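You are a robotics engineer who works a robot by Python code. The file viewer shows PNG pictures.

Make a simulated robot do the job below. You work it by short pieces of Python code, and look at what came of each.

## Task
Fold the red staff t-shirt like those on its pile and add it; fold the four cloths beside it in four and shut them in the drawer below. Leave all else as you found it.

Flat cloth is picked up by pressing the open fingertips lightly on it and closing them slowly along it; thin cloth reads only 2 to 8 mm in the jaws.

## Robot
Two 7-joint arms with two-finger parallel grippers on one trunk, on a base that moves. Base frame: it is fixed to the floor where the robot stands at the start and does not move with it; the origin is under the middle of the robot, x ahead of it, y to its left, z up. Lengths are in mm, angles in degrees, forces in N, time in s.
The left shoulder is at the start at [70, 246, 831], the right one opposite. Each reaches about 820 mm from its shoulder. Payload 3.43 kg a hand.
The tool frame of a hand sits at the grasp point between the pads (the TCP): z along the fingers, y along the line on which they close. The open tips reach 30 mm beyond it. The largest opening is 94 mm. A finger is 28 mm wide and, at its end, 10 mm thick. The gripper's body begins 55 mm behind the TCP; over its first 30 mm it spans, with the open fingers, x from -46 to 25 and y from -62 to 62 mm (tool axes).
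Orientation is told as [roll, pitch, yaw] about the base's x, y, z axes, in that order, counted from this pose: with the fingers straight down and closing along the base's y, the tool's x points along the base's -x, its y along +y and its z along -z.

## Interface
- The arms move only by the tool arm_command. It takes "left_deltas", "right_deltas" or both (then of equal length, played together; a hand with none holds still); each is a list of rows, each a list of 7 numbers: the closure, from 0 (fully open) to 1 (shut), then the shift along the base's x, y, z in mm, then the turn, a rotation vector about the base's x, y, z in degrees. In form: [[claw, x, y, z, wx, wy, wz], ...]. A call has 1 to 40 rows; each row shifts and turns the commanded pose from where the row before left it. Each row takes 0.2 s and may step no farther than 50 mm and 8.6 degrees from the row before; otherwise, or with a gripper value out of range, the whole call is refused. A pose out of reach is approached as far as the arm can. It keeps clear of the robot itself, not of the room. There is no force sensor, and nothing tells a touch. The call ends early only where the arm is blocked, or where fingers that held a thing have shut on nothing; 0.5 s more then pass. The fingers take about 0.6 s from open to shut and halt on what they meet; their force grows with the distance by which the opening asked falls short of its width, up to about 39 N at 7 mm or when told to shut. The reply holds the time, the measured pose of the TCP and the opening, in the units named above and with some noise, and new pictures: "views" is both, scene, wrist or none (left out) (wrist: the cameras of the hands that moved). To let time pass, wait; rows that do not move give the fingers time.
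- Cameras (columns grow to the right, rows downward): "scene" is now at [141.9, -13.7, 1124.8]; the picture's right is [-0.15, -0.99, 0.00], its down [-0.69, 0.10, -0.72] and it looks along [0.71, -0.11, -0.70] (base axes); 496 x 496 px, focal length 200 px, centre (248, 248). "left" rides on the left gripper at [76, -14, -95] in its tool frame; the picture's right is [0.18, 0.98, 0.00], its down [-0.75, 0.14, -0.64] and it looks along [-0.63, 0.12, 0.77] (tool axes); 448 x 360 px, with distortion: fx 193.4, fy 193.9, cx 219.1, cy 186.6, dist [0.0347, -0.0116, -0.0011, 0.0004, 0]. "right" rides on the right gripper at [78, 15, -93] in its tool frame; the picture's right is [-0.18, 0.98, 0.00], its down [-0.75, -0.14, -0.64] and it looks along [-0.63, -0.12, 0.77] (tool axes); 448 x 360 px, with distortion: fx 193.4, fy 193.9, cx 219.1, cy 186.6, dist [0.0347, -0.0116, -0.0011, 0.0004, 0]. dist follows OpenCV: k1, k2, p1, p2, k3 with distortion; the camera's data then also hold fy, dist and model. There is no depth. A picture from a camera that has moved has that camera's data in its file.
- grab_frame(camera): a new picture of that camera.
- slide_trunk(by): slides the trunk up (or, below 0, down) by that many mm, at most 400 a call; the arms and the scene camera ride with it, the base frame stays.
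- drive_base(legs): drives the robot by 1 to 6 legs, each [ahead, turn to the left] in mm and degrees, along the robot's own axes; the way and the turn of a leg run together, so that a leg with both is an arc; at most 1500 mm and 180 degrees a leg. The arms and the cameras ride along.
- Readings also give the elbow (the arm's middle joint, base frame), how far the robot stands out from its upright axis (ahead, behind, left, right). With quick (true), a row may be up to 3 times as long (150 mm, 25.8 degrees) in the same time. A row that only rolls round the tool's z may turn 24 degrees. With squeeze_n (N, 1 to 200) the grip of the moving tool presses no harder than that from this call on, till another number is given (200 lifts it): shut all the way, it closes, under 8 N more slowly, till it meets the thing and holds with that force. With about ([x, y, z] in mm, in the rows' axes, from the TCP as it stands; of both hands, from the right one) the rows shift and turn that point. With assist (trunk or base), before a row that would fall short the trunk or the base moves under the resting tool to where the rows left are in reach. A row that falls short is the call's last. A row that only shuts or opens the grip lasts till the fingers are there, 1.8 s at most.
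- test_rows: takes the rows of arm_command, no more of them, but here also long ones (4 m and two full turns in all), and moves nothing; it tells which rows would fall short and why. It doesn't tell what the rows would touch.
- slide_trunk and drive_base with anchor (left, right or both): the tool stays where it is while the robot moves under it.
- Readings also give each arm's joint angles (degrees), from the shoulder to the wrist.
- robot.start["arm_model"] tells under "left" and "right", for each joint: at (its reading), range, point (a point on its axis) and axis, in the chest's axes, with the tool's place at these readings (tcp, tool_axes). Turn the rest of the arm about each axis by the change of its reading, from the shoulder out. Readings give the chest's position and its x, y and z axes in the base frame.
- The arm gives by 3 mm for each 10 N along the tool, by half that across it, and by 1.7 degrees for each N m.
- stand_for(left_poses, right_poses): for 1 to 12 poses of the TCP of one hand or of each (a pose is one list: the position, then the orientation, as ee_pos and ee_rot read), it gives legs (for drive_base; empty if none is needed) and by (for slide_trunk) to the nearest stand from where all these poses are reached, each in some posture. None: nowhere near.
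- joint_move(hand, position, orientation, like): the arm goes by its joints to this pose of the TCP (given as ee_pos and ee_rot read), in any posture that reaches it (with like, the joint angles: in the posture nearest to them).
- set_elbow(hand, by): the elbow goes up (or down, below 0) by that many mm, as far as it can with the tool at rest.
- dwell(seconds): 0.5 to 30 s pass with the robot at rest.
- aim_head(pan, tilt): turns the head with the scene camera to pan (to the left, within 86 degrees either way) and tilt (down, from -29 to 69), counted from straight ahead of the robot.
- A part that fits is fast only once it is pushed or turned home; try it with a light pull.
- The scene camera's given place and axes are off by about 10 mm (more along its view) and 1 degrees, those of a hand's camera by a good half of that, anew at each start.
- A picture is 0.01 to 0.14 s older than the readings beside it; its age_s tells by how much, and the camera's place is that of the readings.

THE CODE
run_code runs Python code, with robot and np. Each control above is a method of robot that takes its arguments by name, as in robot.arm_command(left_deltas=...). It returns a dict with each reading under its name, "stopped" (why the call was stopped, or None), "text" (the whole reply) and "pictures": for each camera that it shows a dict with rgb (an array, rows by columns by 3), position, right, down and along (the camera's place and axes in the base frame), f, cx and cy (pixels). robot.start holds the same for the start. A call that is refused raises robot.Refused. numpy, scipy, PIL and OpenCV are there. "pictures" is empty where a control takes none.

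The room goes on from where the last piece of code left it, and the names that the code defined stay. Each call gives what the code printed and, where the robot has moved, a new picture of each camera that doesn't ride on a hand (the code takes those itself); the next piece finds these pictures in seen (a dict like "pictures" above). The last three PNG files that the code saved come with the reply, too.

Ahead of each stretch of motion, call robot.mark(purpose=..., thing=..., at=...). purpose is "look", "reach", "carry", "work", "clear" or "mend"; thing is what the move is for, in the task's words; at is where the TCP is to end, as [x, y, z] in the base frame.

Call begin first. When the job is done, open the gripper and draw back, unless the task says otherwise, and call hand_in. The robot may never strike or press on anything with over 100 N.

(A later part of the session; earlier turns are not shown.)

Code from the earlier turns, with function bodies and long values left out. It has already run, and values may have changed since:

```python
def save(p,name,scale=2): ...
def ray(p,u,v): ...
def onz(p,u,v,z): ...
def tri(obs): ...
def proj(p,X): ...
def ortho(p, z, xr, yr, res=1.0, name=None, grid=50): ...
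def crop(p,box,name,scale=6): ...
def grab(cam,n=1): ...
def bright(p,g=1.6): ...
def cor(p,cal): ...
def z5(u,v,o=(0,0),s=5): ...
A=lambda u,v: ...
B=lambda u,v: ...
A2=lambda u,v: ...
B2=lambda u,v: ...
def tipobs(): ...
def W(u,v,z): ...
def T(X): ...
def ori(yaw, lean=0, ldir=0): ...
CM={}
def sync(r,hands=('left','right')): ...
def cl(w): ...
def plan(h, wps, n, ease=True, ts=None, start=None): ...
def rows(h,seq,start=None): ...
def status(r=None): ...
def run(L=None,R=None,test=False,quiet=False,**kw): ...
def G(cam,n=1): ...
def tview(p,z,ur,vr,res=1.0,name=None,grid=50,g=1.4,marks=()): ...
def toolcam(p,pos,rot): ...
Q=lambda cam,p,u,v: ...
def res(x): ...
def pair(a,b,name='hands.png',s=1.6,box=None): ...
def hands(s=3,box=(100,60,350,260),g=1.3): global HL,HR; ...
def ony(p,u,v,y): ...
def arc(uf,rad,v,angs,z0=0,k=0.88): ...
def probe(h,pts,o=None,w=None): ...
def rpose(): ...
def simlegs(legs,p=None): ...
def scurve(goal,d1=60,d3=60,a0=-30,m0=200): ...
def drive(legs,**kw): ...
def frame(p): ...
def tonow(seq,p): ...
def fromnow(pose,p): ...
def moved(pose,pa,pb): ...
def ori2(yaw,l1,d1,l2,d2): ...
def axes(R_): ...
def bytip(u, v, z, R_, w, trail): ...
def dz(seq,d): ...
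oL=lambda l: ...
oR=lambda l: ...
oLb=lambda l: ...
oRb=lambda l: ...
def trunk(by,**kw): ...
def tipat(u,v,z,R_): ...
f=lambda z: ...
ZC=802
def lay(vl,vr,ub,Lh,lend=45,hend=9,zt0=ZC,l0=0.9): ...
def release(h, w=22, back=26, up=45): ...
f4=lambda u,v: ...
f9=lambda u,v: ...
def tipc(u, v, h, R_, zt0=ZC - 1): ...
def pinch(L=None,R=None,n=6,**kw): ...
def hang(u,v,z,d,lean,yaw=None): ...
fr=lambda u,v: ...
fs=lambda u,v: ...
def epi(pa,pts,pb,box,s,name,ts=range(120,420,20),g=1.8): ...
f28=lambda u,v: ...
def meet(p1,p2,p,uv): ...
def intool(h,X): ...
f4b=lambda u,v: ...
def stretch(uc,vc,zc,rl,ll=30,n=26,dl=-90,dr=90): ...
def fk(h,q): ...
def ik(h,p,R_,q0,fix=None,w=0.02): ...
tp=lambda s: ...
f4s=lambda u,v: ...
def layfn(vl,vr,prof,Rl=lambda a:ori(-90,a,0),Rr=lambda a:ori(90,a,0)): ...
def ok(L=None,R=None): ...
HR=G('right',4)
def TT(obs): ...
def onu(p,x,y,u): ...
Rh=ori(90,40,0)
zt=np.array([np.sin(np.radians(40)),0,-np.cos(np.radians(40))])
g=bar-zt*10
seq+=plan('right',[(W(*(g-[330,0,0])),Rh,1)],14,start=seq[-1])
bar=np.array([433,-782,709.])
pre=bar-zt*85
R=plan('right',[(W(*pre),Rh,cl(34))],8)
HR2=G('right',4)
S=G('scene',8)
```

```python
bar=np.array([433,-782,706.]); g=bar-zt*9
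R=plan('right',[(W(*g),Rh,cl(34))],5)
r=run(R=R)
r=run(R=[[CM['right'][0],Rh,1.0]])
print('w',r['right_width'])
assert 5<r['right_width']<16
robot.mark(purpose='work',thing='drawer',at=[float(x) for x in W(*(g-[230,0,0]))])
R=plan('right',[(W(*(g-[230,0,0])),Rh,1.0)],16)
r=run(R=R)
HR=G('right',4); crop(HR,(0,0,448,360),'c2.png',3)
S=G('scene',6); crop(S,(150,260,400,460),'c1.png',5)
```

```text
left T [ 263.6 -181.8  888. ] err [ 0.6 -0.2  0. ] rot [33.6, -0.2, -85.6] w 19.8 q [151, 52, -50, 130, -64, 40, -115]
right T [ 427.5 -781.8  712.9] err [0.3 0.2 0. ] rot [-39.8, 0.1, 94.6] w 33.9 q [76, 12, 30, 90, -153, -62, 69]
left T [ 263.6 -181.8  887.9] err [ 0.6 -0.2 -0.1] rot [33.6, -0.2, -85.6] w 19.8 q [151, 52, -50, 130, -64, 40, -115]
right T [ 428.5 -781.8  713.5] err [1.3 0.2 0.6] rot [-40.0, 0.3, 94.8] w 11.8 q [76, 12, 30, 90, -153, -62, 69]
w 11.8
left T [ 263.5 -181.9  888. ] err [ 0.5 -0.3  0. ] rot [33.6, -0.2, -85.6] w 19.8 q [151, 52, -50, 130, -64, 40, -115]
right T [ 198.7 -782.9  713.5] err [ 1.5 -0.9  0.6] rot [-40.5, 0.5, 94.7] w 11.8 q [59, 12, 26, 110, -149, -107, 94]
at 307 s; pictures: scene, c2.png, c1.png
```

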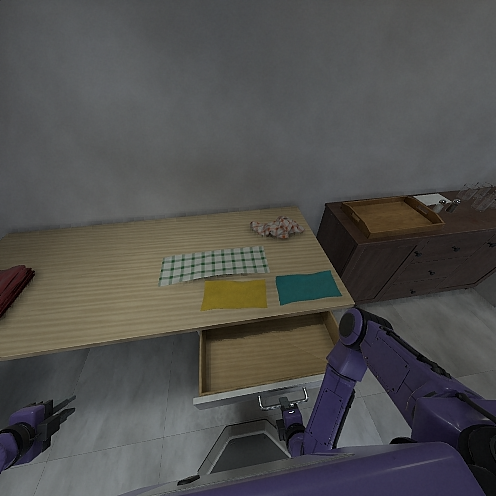

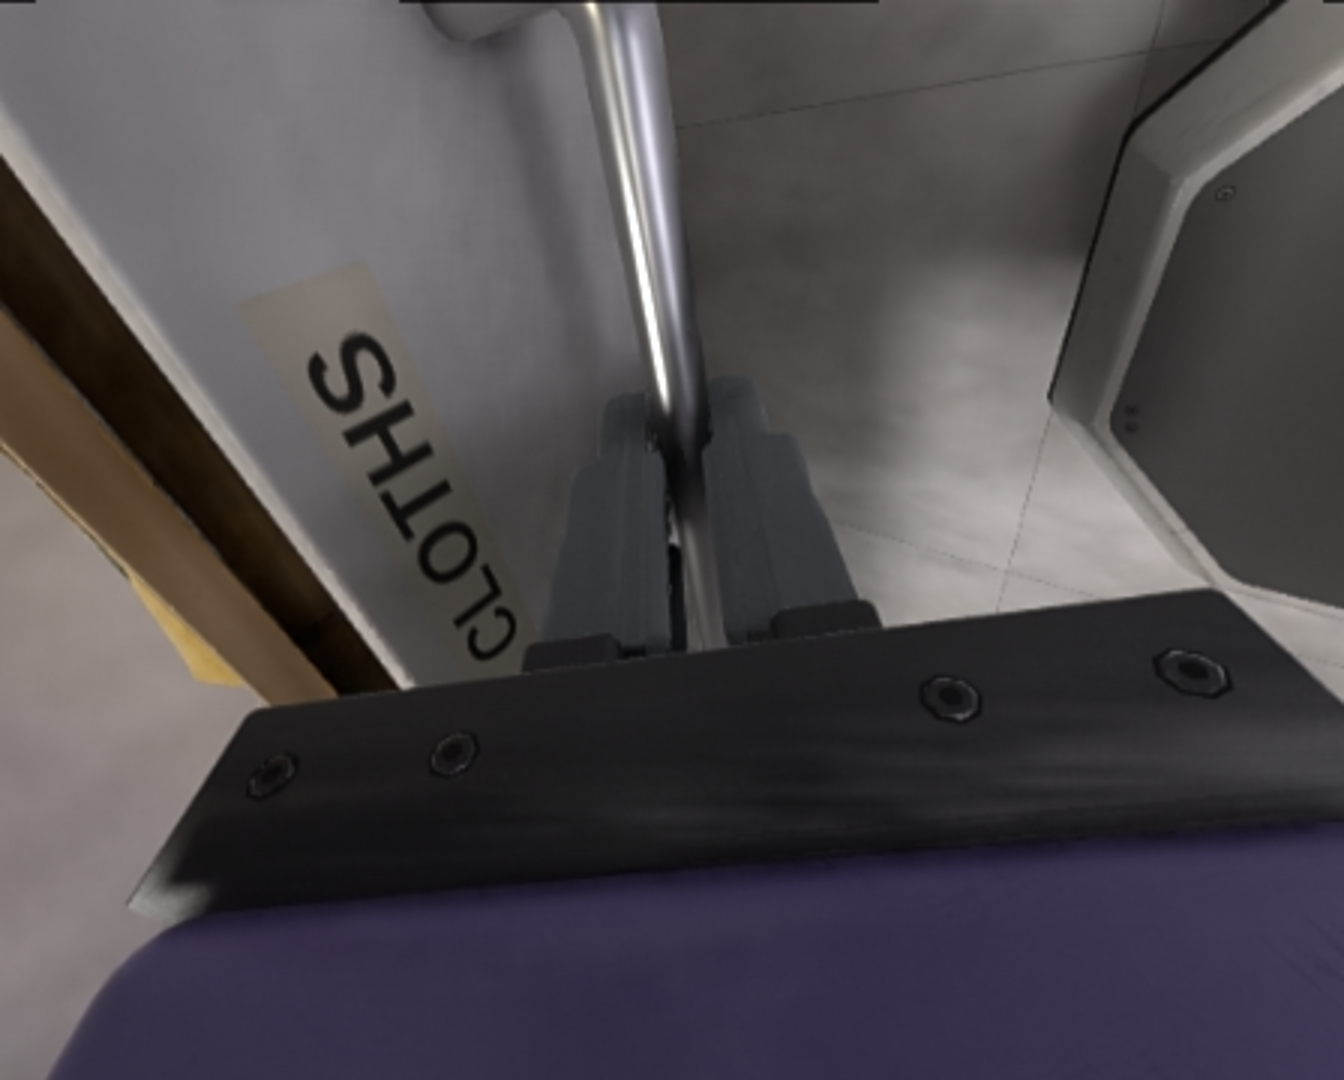

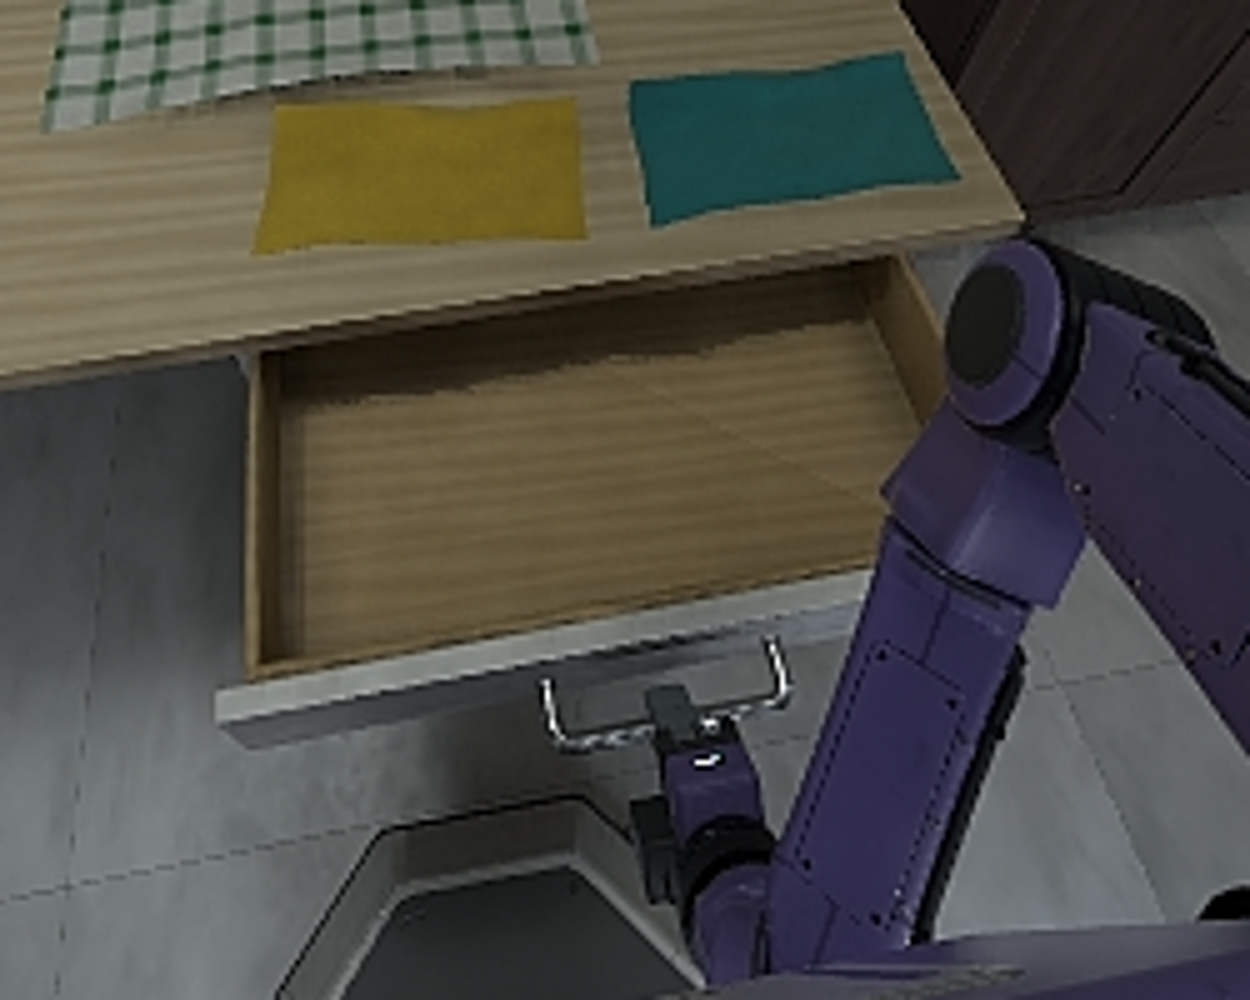

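```python
def onv(p,x,y,v):
    rr=ray(p,x,y); d=rr[1] if isinstance(rr,tuple) else rr
    o=T(np.array(p['position'])); d=T(np.array(p['position'])+d)-o
    return np.round(o+d*(v-o[1])/d[1],1)
HR=G('right',8); q=dict(HR); q['rgb']=np.clip((HR['rgb']/255.)**0.5*300,0,255).astype(np.uint8); crop(q,(0,60,160,250),'c2.png',6)
print(onv(HR,330/3,620/3,-520),onv(HR,298/3,640/3,-520))
tview(S,765,(150,520),(-1150,-420),0.6,'top.png')
HL=G('left',4); crop(HL,(0,0,448,360),'c1.png',3)
```

```text
[ 656.2 -520.   730.9] [ 658.4 -520.   760.4]
at 307 s; pictures: c2.png, top.png, c1.png
```

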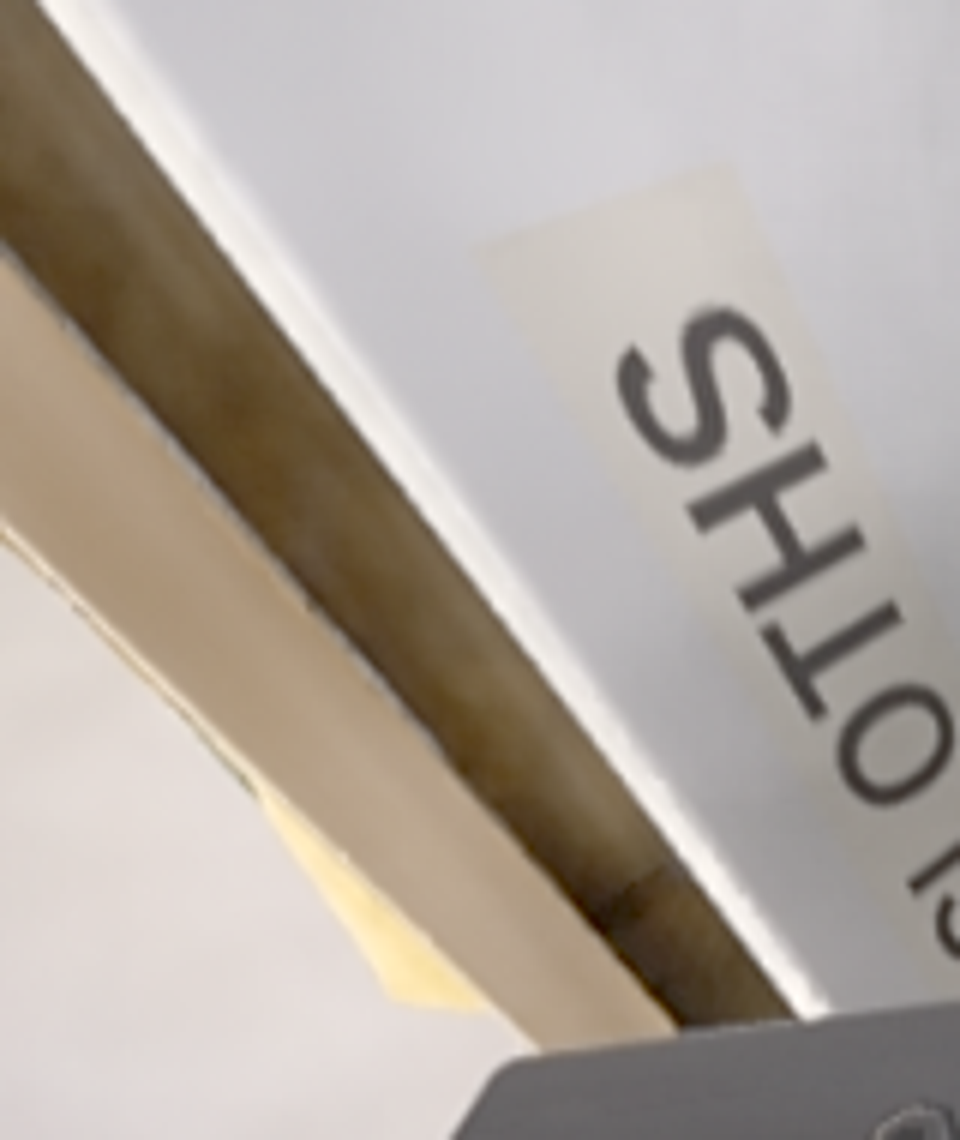

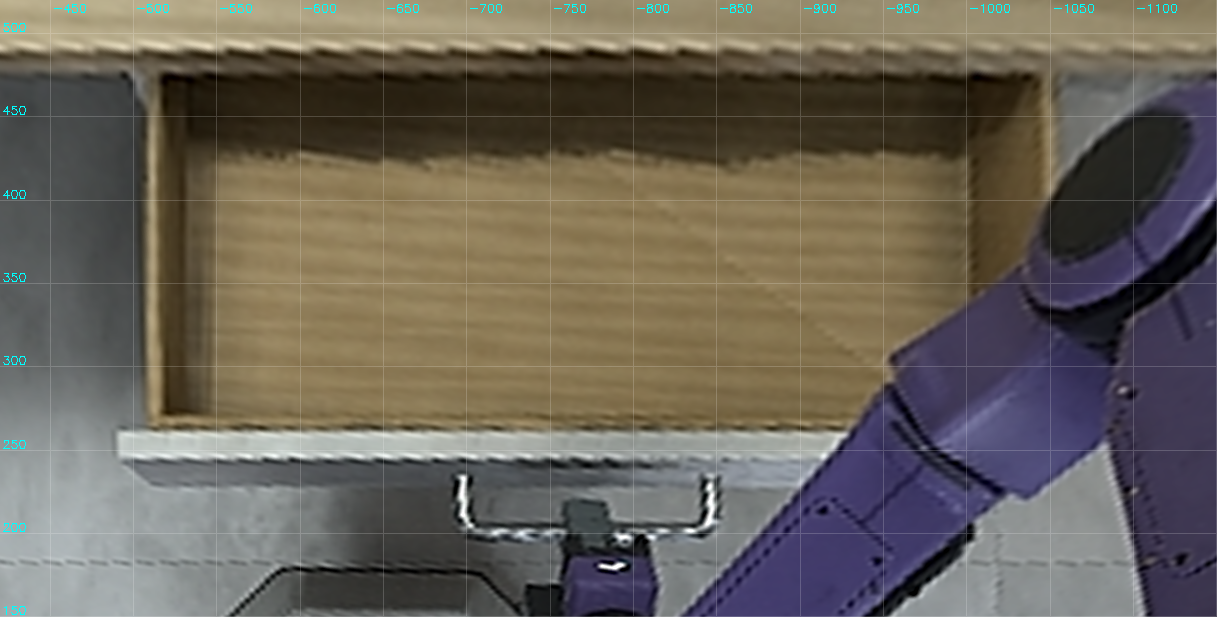

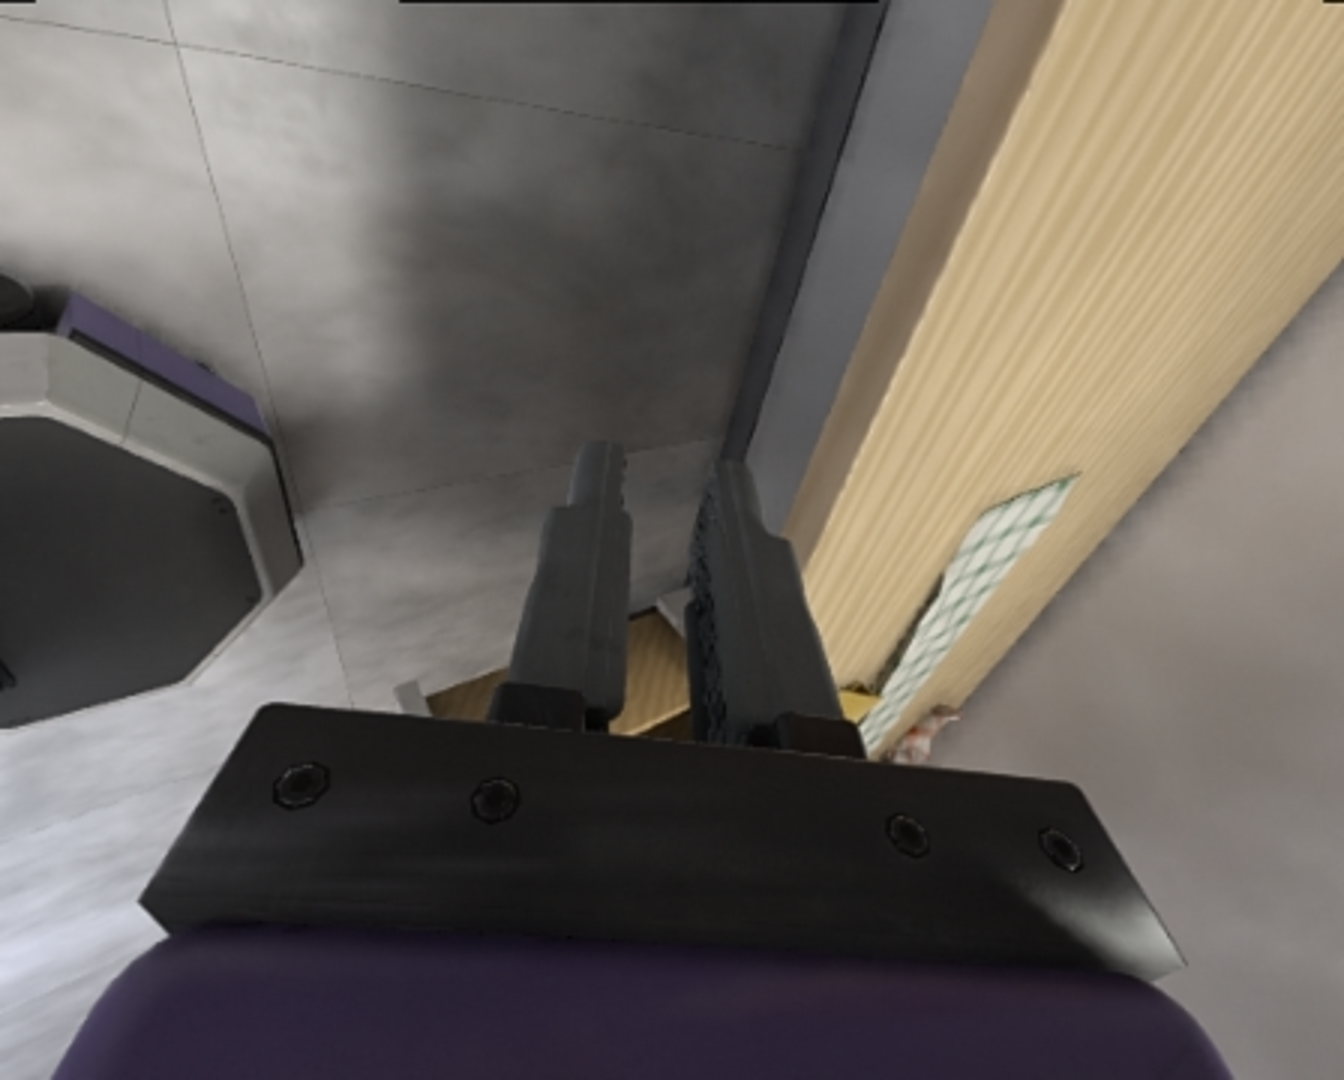

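```python
R=plan('right',[(W(*(g-[290,0,0])),Rh,1.0)],7)
r=run(R=R)
e=T(np.array(r['right_ee_pos']))-T(CM['right'][0]); print(e)
if abs(e[0])<3.5 and not r['stopped']:
    R=plan('right',[(W(*(g-[305,0,0])),Rh,1.0)],2,ease=False); r=run(R=R)
    e=T(np.array(r['right_ee_pos']))-T(CM['right'][0]); print(e)
if abs(e[0])<3.5 and not r['stopped']:
    R=plan('right',[(W(*(g-[320,0,0])),Rh,1.0)],2,ease=False); r=run(R=R)
    e=T(np.array(r['right_ee_pos']))-T(CM['right'][0]); print(e)
S=G('scene',6); tview(S,765,(50,520),(-1150,-420),0.6,'top.png')
```

```text
left T [ 263.5 -182.   888.1] err [ 0.5 -0.4  0.1] rot [33.6, -0.2, -85.6] w 19.8 q [151, 52, -50, 130, -64, 40, -115]
right T [ 138.3 -783.3  713.5] err [ 1.1 -1.3  0.6] rot [-40.4, 0.5, 94.7] w 11.8 q [51, 11, 25, 110, -145, -118, 102]
[ 1.05720939 -1.26324475  0.60560001]
left T [ 263.5 -182.1  888.1] err [ 0.5 -0.5  0.1] rot [33.6, -0.2, -85.6] w 19.8 q [151, 52, -50, 130, -64, 40, -115]
right T [ 122.8 -783.3  713.5] err [ 0.6 -1.3  0.6] rot [-40.4, 0.6, 94.7] w 11.8 q [48, 11, 25, 110, -145, -121, 103]
[ 0.61053154 -1.25127548  0.60560001]
left T [ 263.6 -182.   888.1] err [ 0.6 -0.4  0.1] rot [33.6, -0.2, -85.6] w 19.8 q [151, 52, -50, 130, -64, 40, -115]
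right T [ 107.8 -783.4  713.6] err [ 0.6 -1.4  0.7] rot [-40.4, 0.6, 94.7] w 11.8 q [46, 11, 25, 109, -145, -124, 104]
[ 0.5547747  -1.37038158  0.70560001]
at 310 s; pictures: scene, top.png
```

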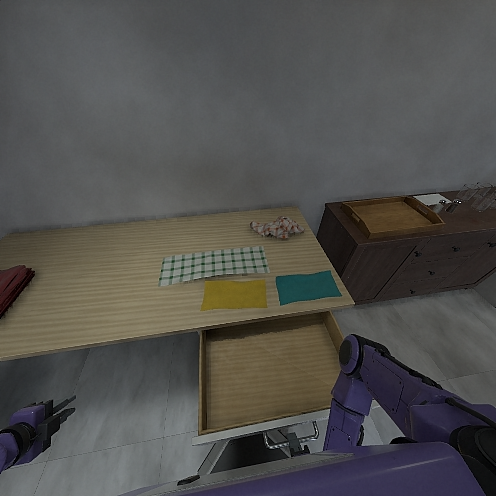

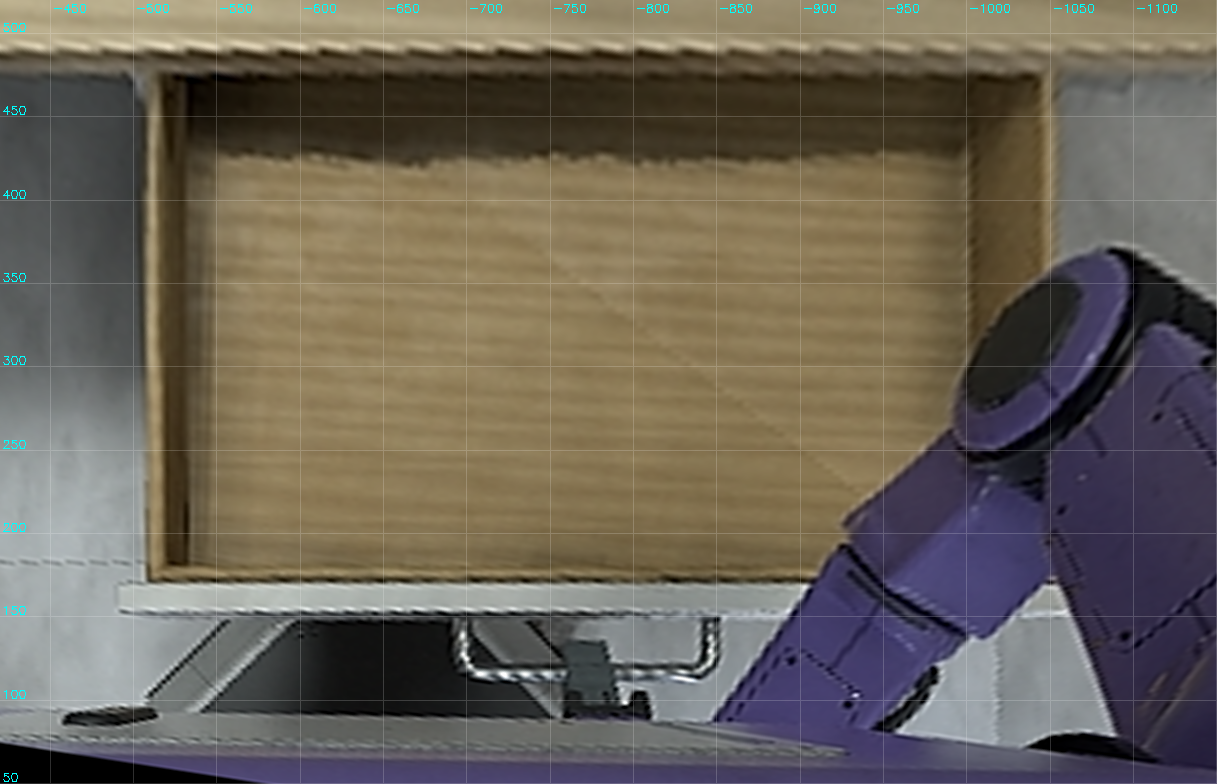

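```python
tview(S,ZC,(430,930),(-1160,-300),0.7,'top.png')
g2=g-[320,0,0]
R0=plan('right',[(None,Rh,cl(32))],1)
wp=[(W(*(g2-zt*32)),Rh,cl(32)),(W(110,-810,812),ori(80,36,0),cl(40)),(W(330,-900,880),ori(42,20,0),cl(50)),(W(578,-977,885),ori(0,0,0),cl(50))]
R=R0+plan('right',wp,19,ts=[3,6.5,12,19],start=R0[-1])
for a in R: print(np.round(T(a[0])),end=' ')
print(run(R=R,test=True)['text'])
```

```text
[ 107. -782.  713.] [ 102. -782.  714.] [  96. -781.  718.] [  90. -781.  724.] [  87. -782.  734.] [  88. -784.  749.] [  95. -793.  777.] [ 106. -806.  806.] [ 130. -822.  828.] [ 181. -845.  850.] [ 248. -870.  868.] [ 312. -893.  879.] [ 362. -911.  881.] [ 408. -927.  883.] [ 450. -940.  884.] [ 486. -952.  884.] [ 518. -961.  885.] [ 544. -968.  885.] [ 564. -973.  885.] [ 578. -977.  885.] right hand would fall short: row 10, 11, 12 (row 10: joint 4 at its end (1 is at the shoulder); short by 19.0 mm and 3.0 degrees; another posture of the arm reaches the last pose; with assist the robot looks for a place from which the rows are in reach)
right hand would fall short: row 10, 11, 12 (row 10: joint 4 at its end (1 is at the shoulder); short by 19.0 mm and 3.0 degrees; another posture of the arm reaches the last pose; with assist the robot looks for a place from which the rows are in reach)
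at 310 s; pictures: scene, top.png
```

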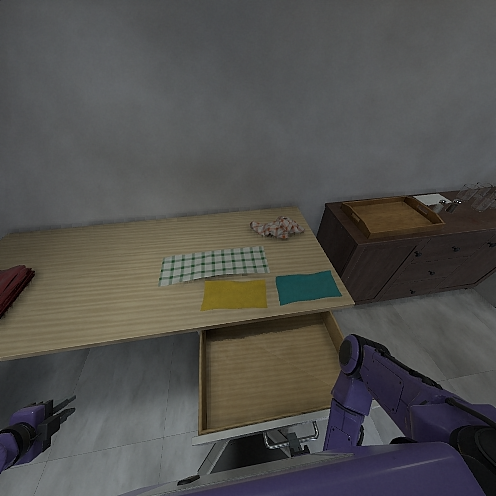

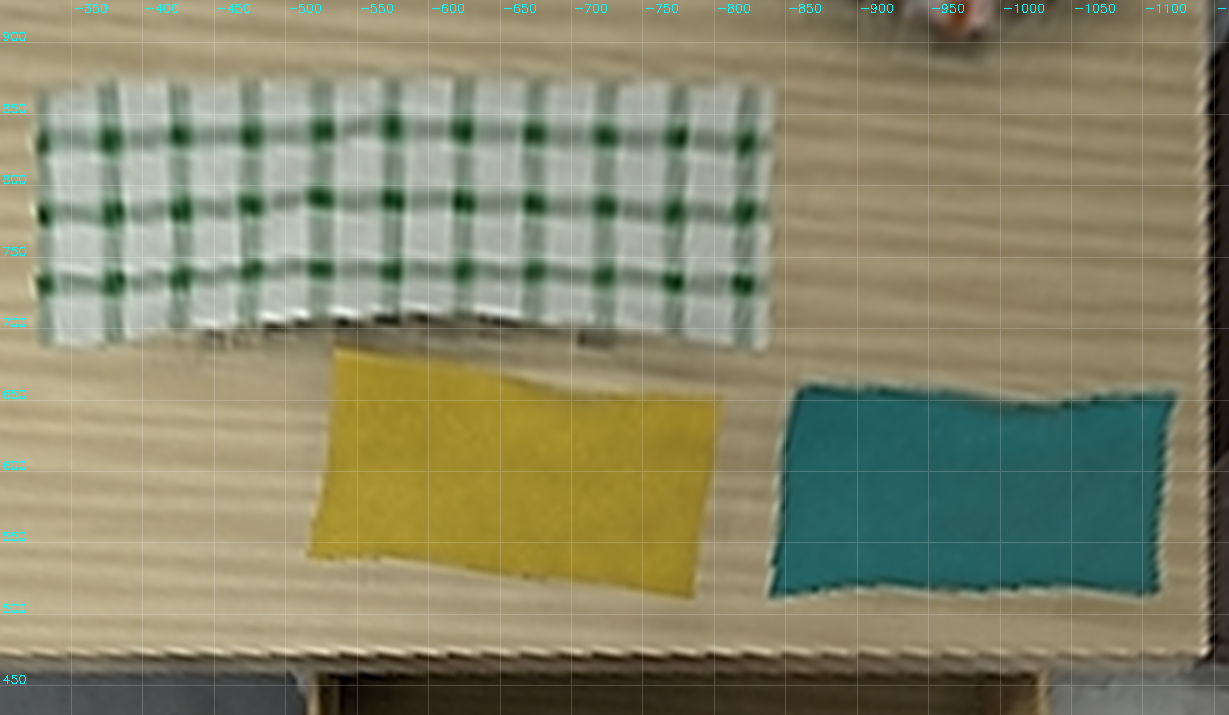

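```python
wp=[(W(*(g2-zt*32)),Rh,cl(32)),(W(112,-785,808),ori(82,34,0),cl(40)),(W(300,-850,820),ori(48,16,0),cl(50)),(W(440,-925,868),ori(22,5,0),cl(50)),(W(578,-977,885),ori(0,0,0),cl(50))]
R=R0+plan('right',wp,19,ts=[3,6.5,11.5,15,19],start=R0[-1])
for a in R: print(np.round(T(a[0])),end=' ')
print(run(R=R,test=True)['text'])
```

```text
[ 107. -782.  713.] [ 102. -782.  715.] [  96. -782.  718.] [  90. -782.  725.] [  87. -782.  734.] [  88. -782.  750.] [  95. -783.  780.] [ 108. -785.  805.] [ 132. -790.  811.] [ 181. -806.  814.] [ 243. -828.  816.] [ 302. -851.  820.] [ 355. -878.  836.] [ 405. -907.  858.] [ 450. -929.  870.] [ 487. -945.  876.] [ 519. -958.  881.] [ 545. -967.  883.] [ 564. -973.  885.] [ 578. -977.  885.] every row is in reach
every row is in reach
at 310 s; pictures: scene
```

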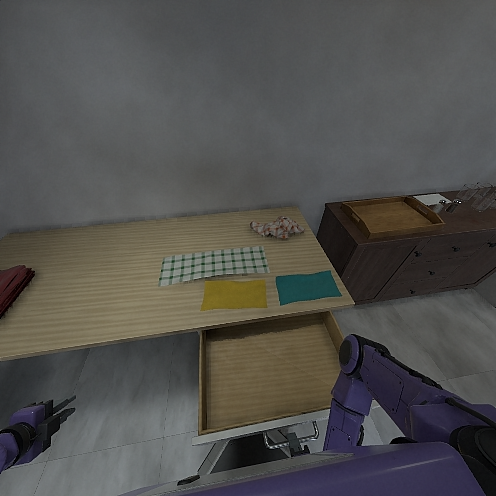

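```python
wp=[(W(*(g2-zt*32)),Rh,cl(32)),(W(108,-775,820),ori(82,30,0),cl(40)),(W(300,-835,826),ori(48,14,0),cl(50)),(W(440,-920,870),ori(22,5,0),cl(50)),(W(581,-979,885),ori(-3,0,0),cl(50))]
R=R0+plan('right',wp,19,ts=[3,6.5,11.5,15,19],start=R0[-1])
if ok(R=R):
    robot.mark(purpose='clear',thing='drawer handle',at=[float(x) for x in R[7][0]])
    robot.mark(purpose='reach',thing='teal cloth',at=[float(x) for x in W(581,-979,831)])
    r=run(R=R)
    HR=G('right',4); crop(HR,(0,0,448,360),'c2.png',3); tview(HR,ZC+3,(470,720),(-1160,-800),0.35,'top.png',grid=25)
```

```text
every row is in reach
Traceback (most recent call last):
  File "code120", line 6, in <module>
    r=run(R=R)
  File "code8", line 58, in run
    assert np.linalg.norm(a[:,1:4],axis=1).max()<=50*m and np.linalg.norm(a[:,4:],axis=1).max()<=8.6*m,(h,np.linalg.norm(a[:,1:4],axis=1).max(),np.linalg.norm(a[:,4:],axis=1).max())
           ^^^^^^^^^^^^^^^^^^^^^^^^^^^^^^^^^^^^^^^^^^^^^^^^^^^^^^^^^^^^^^^^^^^^^^^^^^^^^^^^^^^^^^^^^^^
AssertionError: ('right', np.float64(67.45262129061325), np.float64(10.324563490670775))
at 310 s; pictures: scene
```

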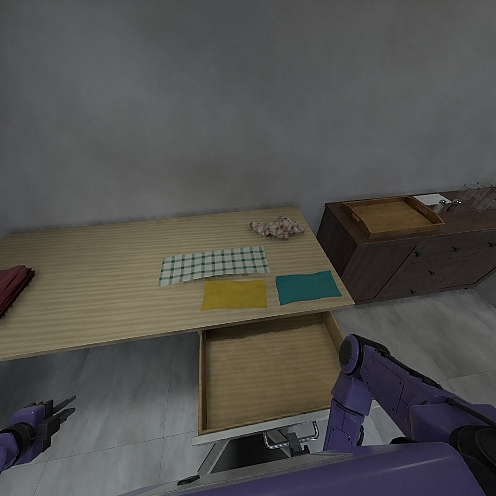

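```python
def steps(h,seq,start=None):
    s=[start or CM[h]]+list(seq)
    return max(np.linalg.norm(b[0]-a[0]) for a,b in zip(s,s[1:])), max(np.degrees((b[1]*a[1].inv()).magnitude()) for a,b in zip(s,s[1:]))
def planx(wl=None,wr=None,n=6,ts=None,sl=None,sr=None,mm=47,dg=8.2,ease=True):
    while True:
        L=plan('left',wl,n,ease=ease,ts=ts,start=sl) if wl else None
        R=plan('right',wr,n,ease=ease,ts=ts,start=sr) if wr else None
        st=[steps(h,s,s0) for h,s,s0 in (('left',L,sl),('right',R,sr)) if s]
        if all(a<=mm and b<=dg for a,b in st): return L,R
        n+=1
def show(seq): print(' '.join(str(np.round(T(a[0])).astype(int)) for a in seq))
_,R=planx(wr=wp,n=19,ts=[3,6.5,12.5,16,19.5],sr=R0[-1]); R=R0+R
print(len(R)); show(R)
if ok(R=R):
    robot.mark(purpose='reach',thing='teal cloth',at=[float(x) for x in W(581,-979,831)])
    r=run(R=R)
    HR=G('right',4); crop(HR,(0,0,448,360),'c2.png',3); tview(HR,ZC+3,(470,720),(-1160,-800),0.35,'top.png',grid=25)
```

```text
28
[ 107 -782  713] [ 104 -782  713] [  99 -782  715] [  95 -782  718] [  91 -782  723] [  88 -782  729] [  87 -782  737] [  88 -781  753] [  92 -779  777] [  98 -776  804] [ 107 -775  819] [ 120 -777  821] [ 143 -783  822] [ 175 -792  823] [ 212 -804  823] [ 251 -817  824] [ 289 -831  825] [ 324 -847  830] [ 360 -870  843] [ 396 -894  857] [ 430 -915  868] [ 460 -930  873] [ 488 -943  877] [ 513 -954  881] [ 535 -962  883] [ 554 -970  884] [ 569 -975  885] [ 581 -979  885]
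every row is in reach
left T [ 263.8 -181.9  887.9] err [ 0.8 -0.3 -0.1] rot [33.6, -0.2, -85.6] w 19.8 q [151, 52, -50, 130, -64, 40, -115]
right T [ 581.1 -978.8  884.3] err [ 0.1  0.2 -0.7] rot [0.1, 0.1, 1.5] w 50.6 q [93, 33, 48, 58, -45, -68, 37]
at 317 s; pictures: scene, c2.png, top.png
```

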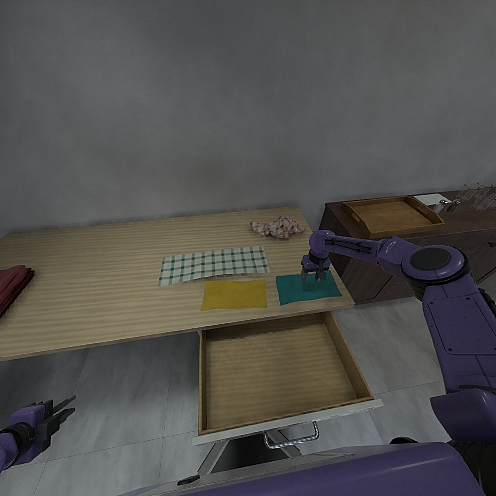

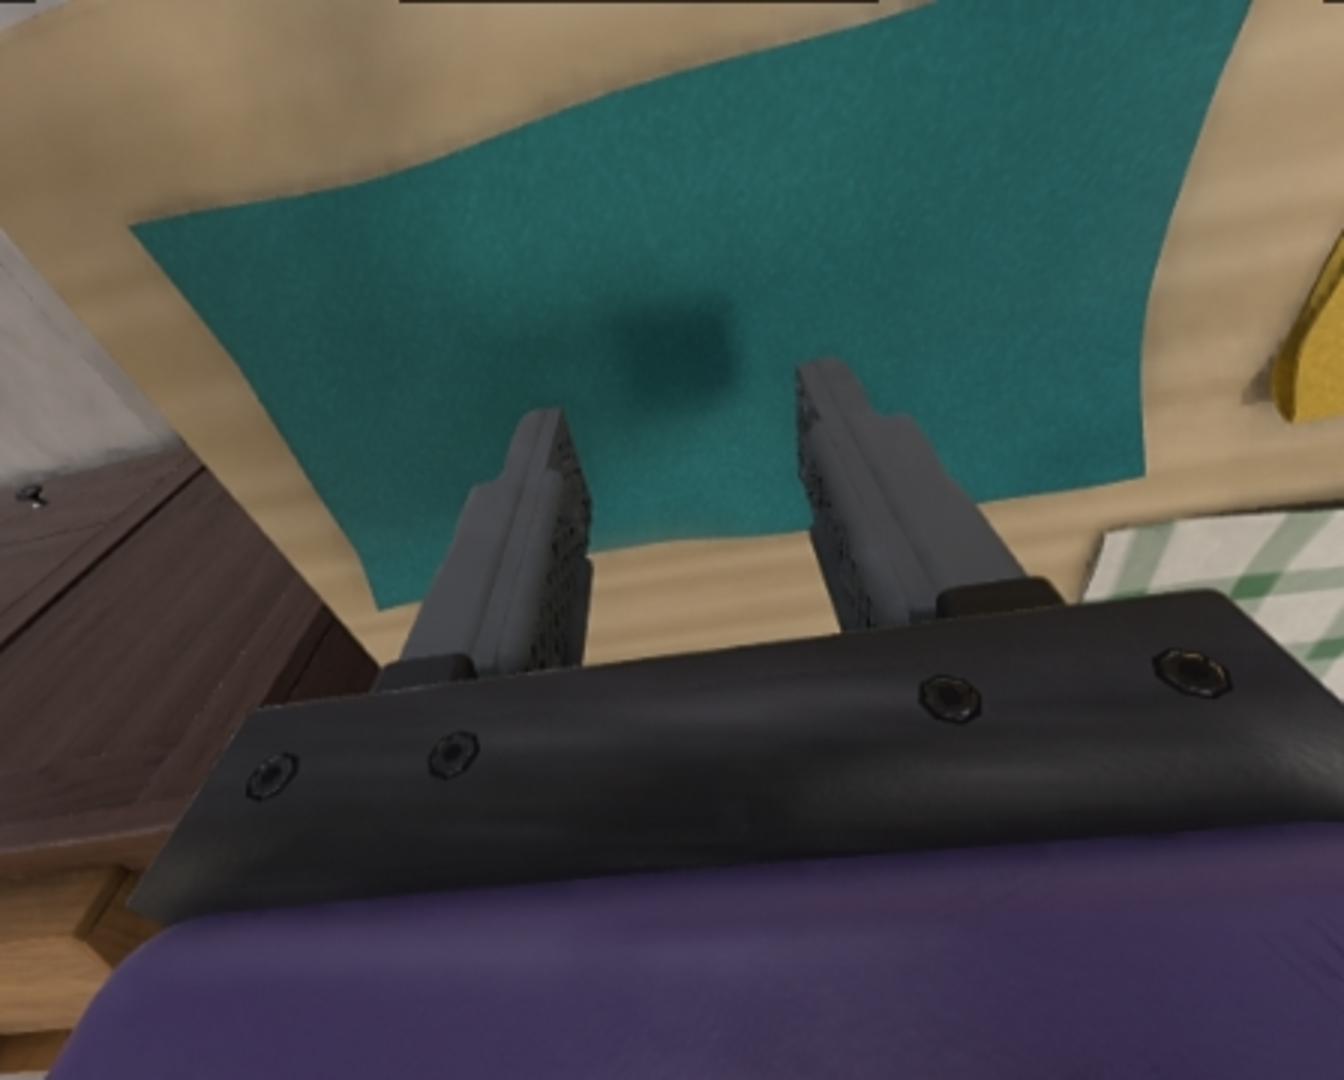

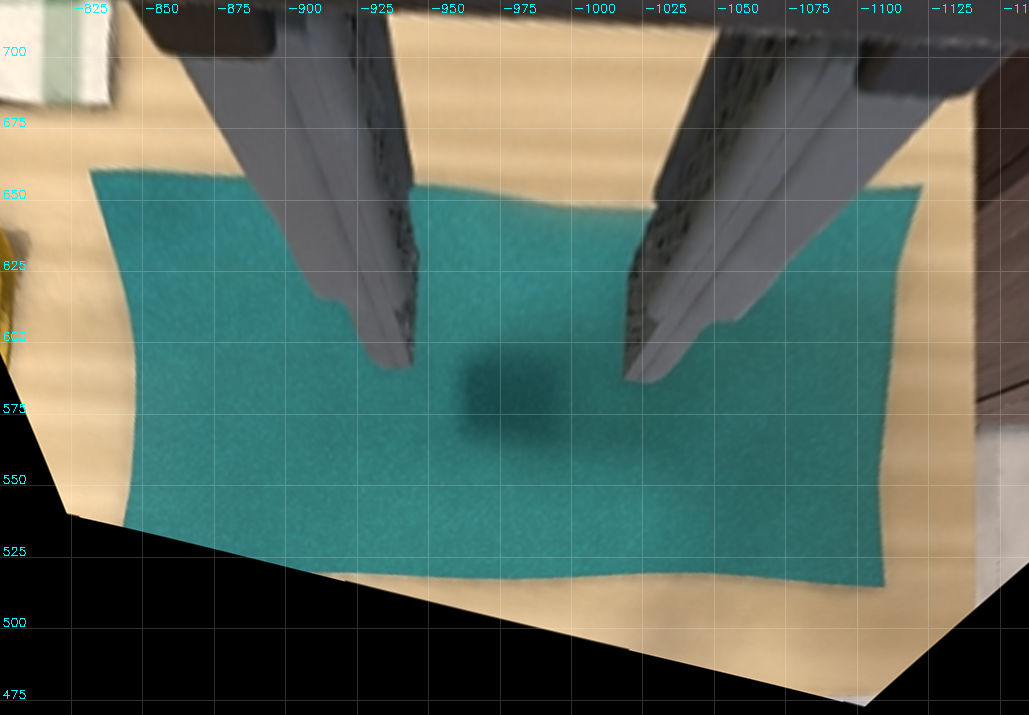

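```python
Rt=ori(-2,0,0)
R=plan('right',[(W(584,-978,829.7),Rt,cl(50))],4)
r=run(R=R)
robot.mark(purpose='work',thing='teal cloth',at=[float(x) for x in W(584,-978,975)])
r=pinch(R=(0,0),n=7)
HR=G('right',4); crop(HR,(0,0,448,360),'c2.png',3)
```

```text
left T [ 263.  -181.7  887.9] err [-0.1 -0.1 -0.1] rot [33.6, -0.2, -85.6] w 19.8 q [151, 52, -50, 130, -64, 40, -115]
right T [ 584.4 -977.9  832.1] err [0.4 0.1 2.4] rot [0.0, 0.0, 2.6] w 49.6 q [83, 28, 51, 47, -45, -66, 32]
left T [ 263.  -181.7  888.1] err [-0.1 -0.1  0.1] rot [33.6, -0.2, -85.6] w 19.8 q [151, 52, -50, 130, -64, 40, -115]
right T [ 584.3 -977.7  832.1] err [0.3 0.3 2.4] rot [-0.1, -0.2, 2.4] w 2.2 q [83, 28, 50, 47, -45, -65, 32]
at 322 s; pictures: scene, c2.png
```

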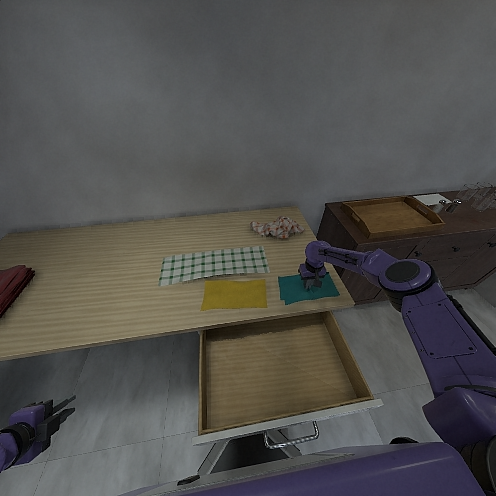

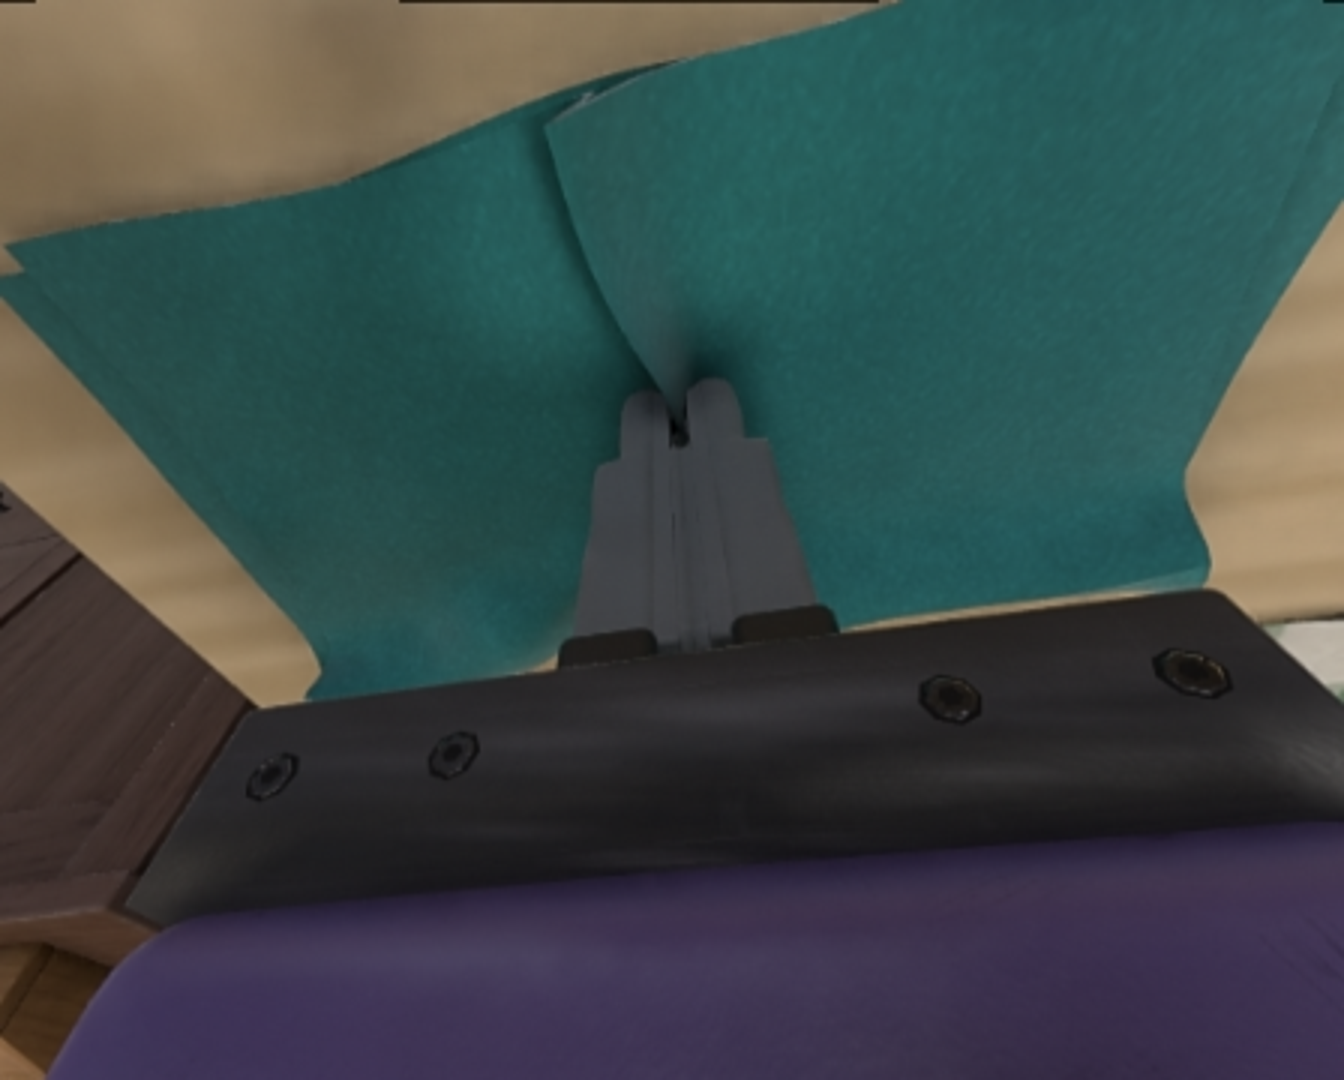

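```python
HR=G('right',8)
q=dict(HR); q['rgb']=np.clip((HR['rgb']/255.)**0.7*330,0,255).astype(np.uint8)
tview(q,ZC+2,(470,720),(-1160,-800),0.3,'top.png',grid=25,g=1.0)
S=G('scene',8); crop(S,(270,255,350,315),'c1.png',14)
```

```text
at 322 s; pictures: top.png, c1.png
```

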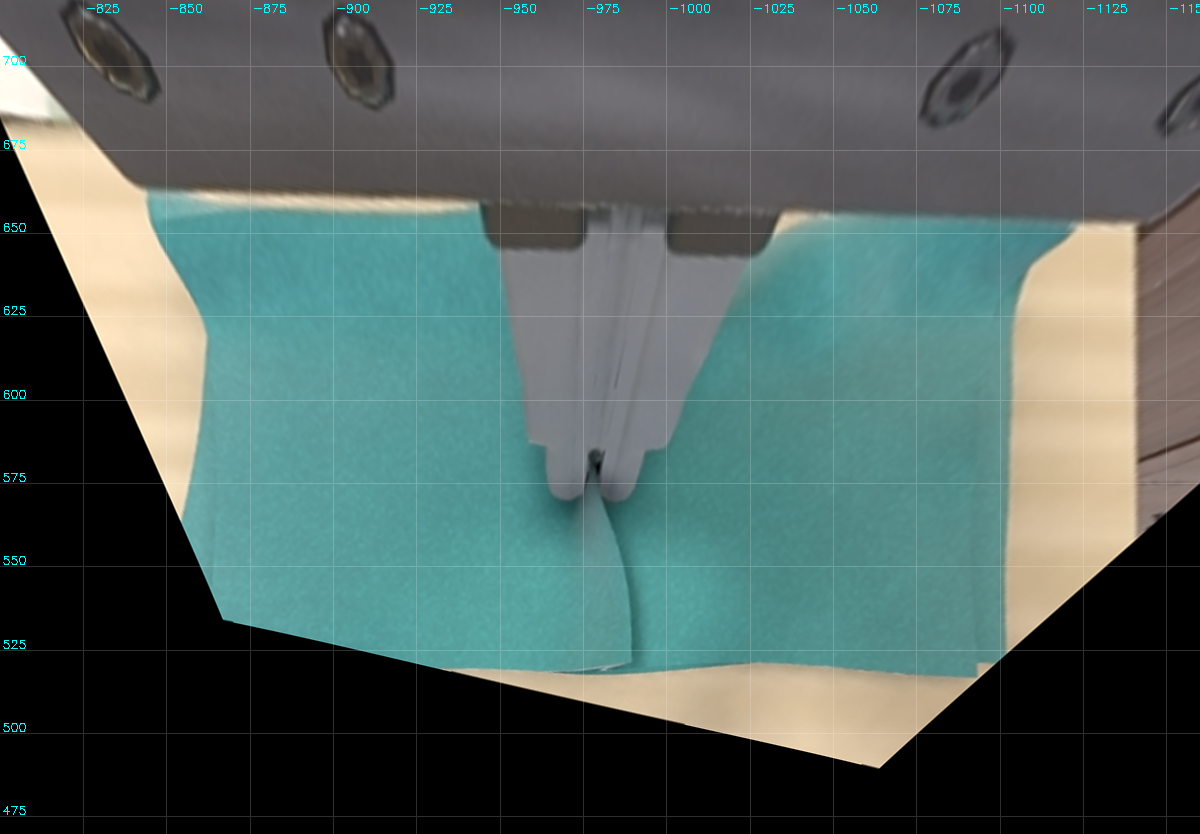

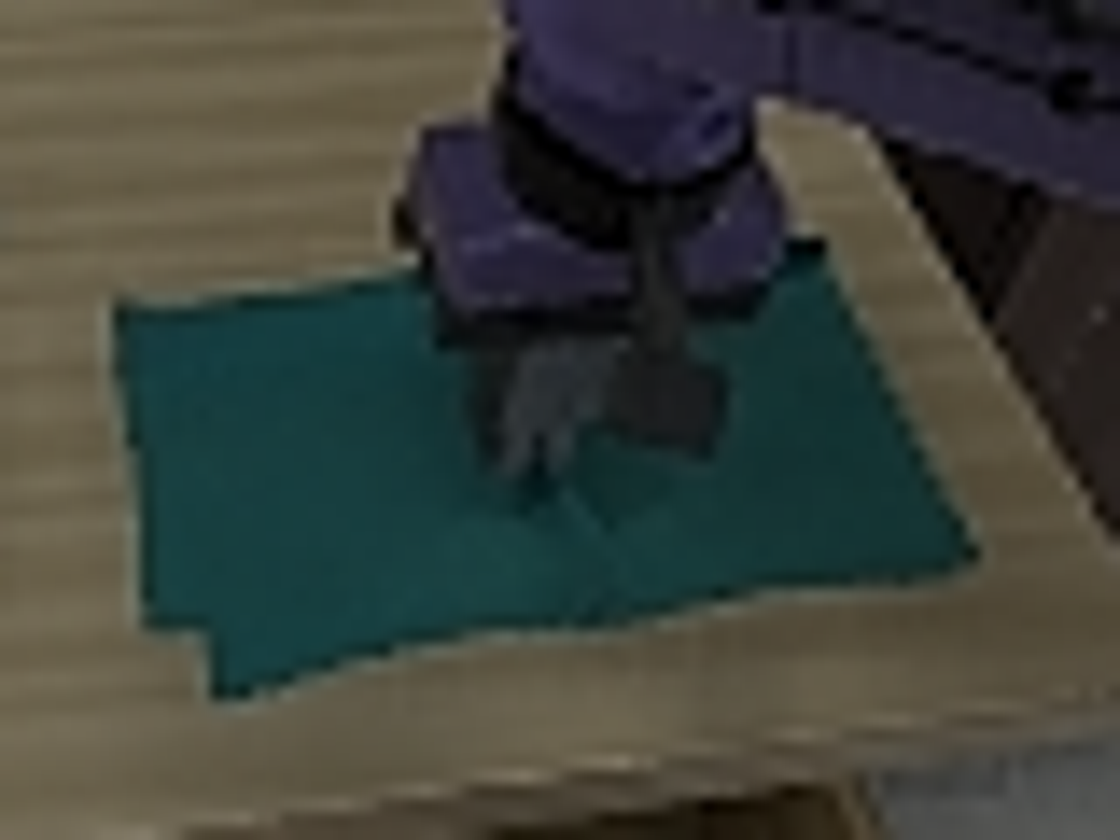

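```python
R=plan('right',[(W(584,-978,877),Rt,1.0)],5)
r=run(R=R)
HR=G('right',8)
def gam(p,e=0.7,k=330):
    q=dict(p); q['rgb']=np.clip((p['rgb']/255.)**e*k,0,255).astype(np.uint8); return q
crop(gam(HR),(0,0,448,360),'c2.png',3)
S=G('scene',8); crop(gam(S),(270,255,350,315),'c1.png',14)
```

```text
left T [ 263.4 -181.9  888.1] err [ 0.4 -0.3  0.1] rot [33.6, -0.2, -85.6] w 19.8 q [151, 52, -50, 130, -64, 40, -115]
right T [ 584.  -977.8  876.4] err [-0.   0.2 -0.6] rot [-0.2, -0.2, 2.3] w 2.2 q [91, 32, 48, 56, -45, -67, 36]
at 323 s; pictures: scene, c2.png, c1.png
```

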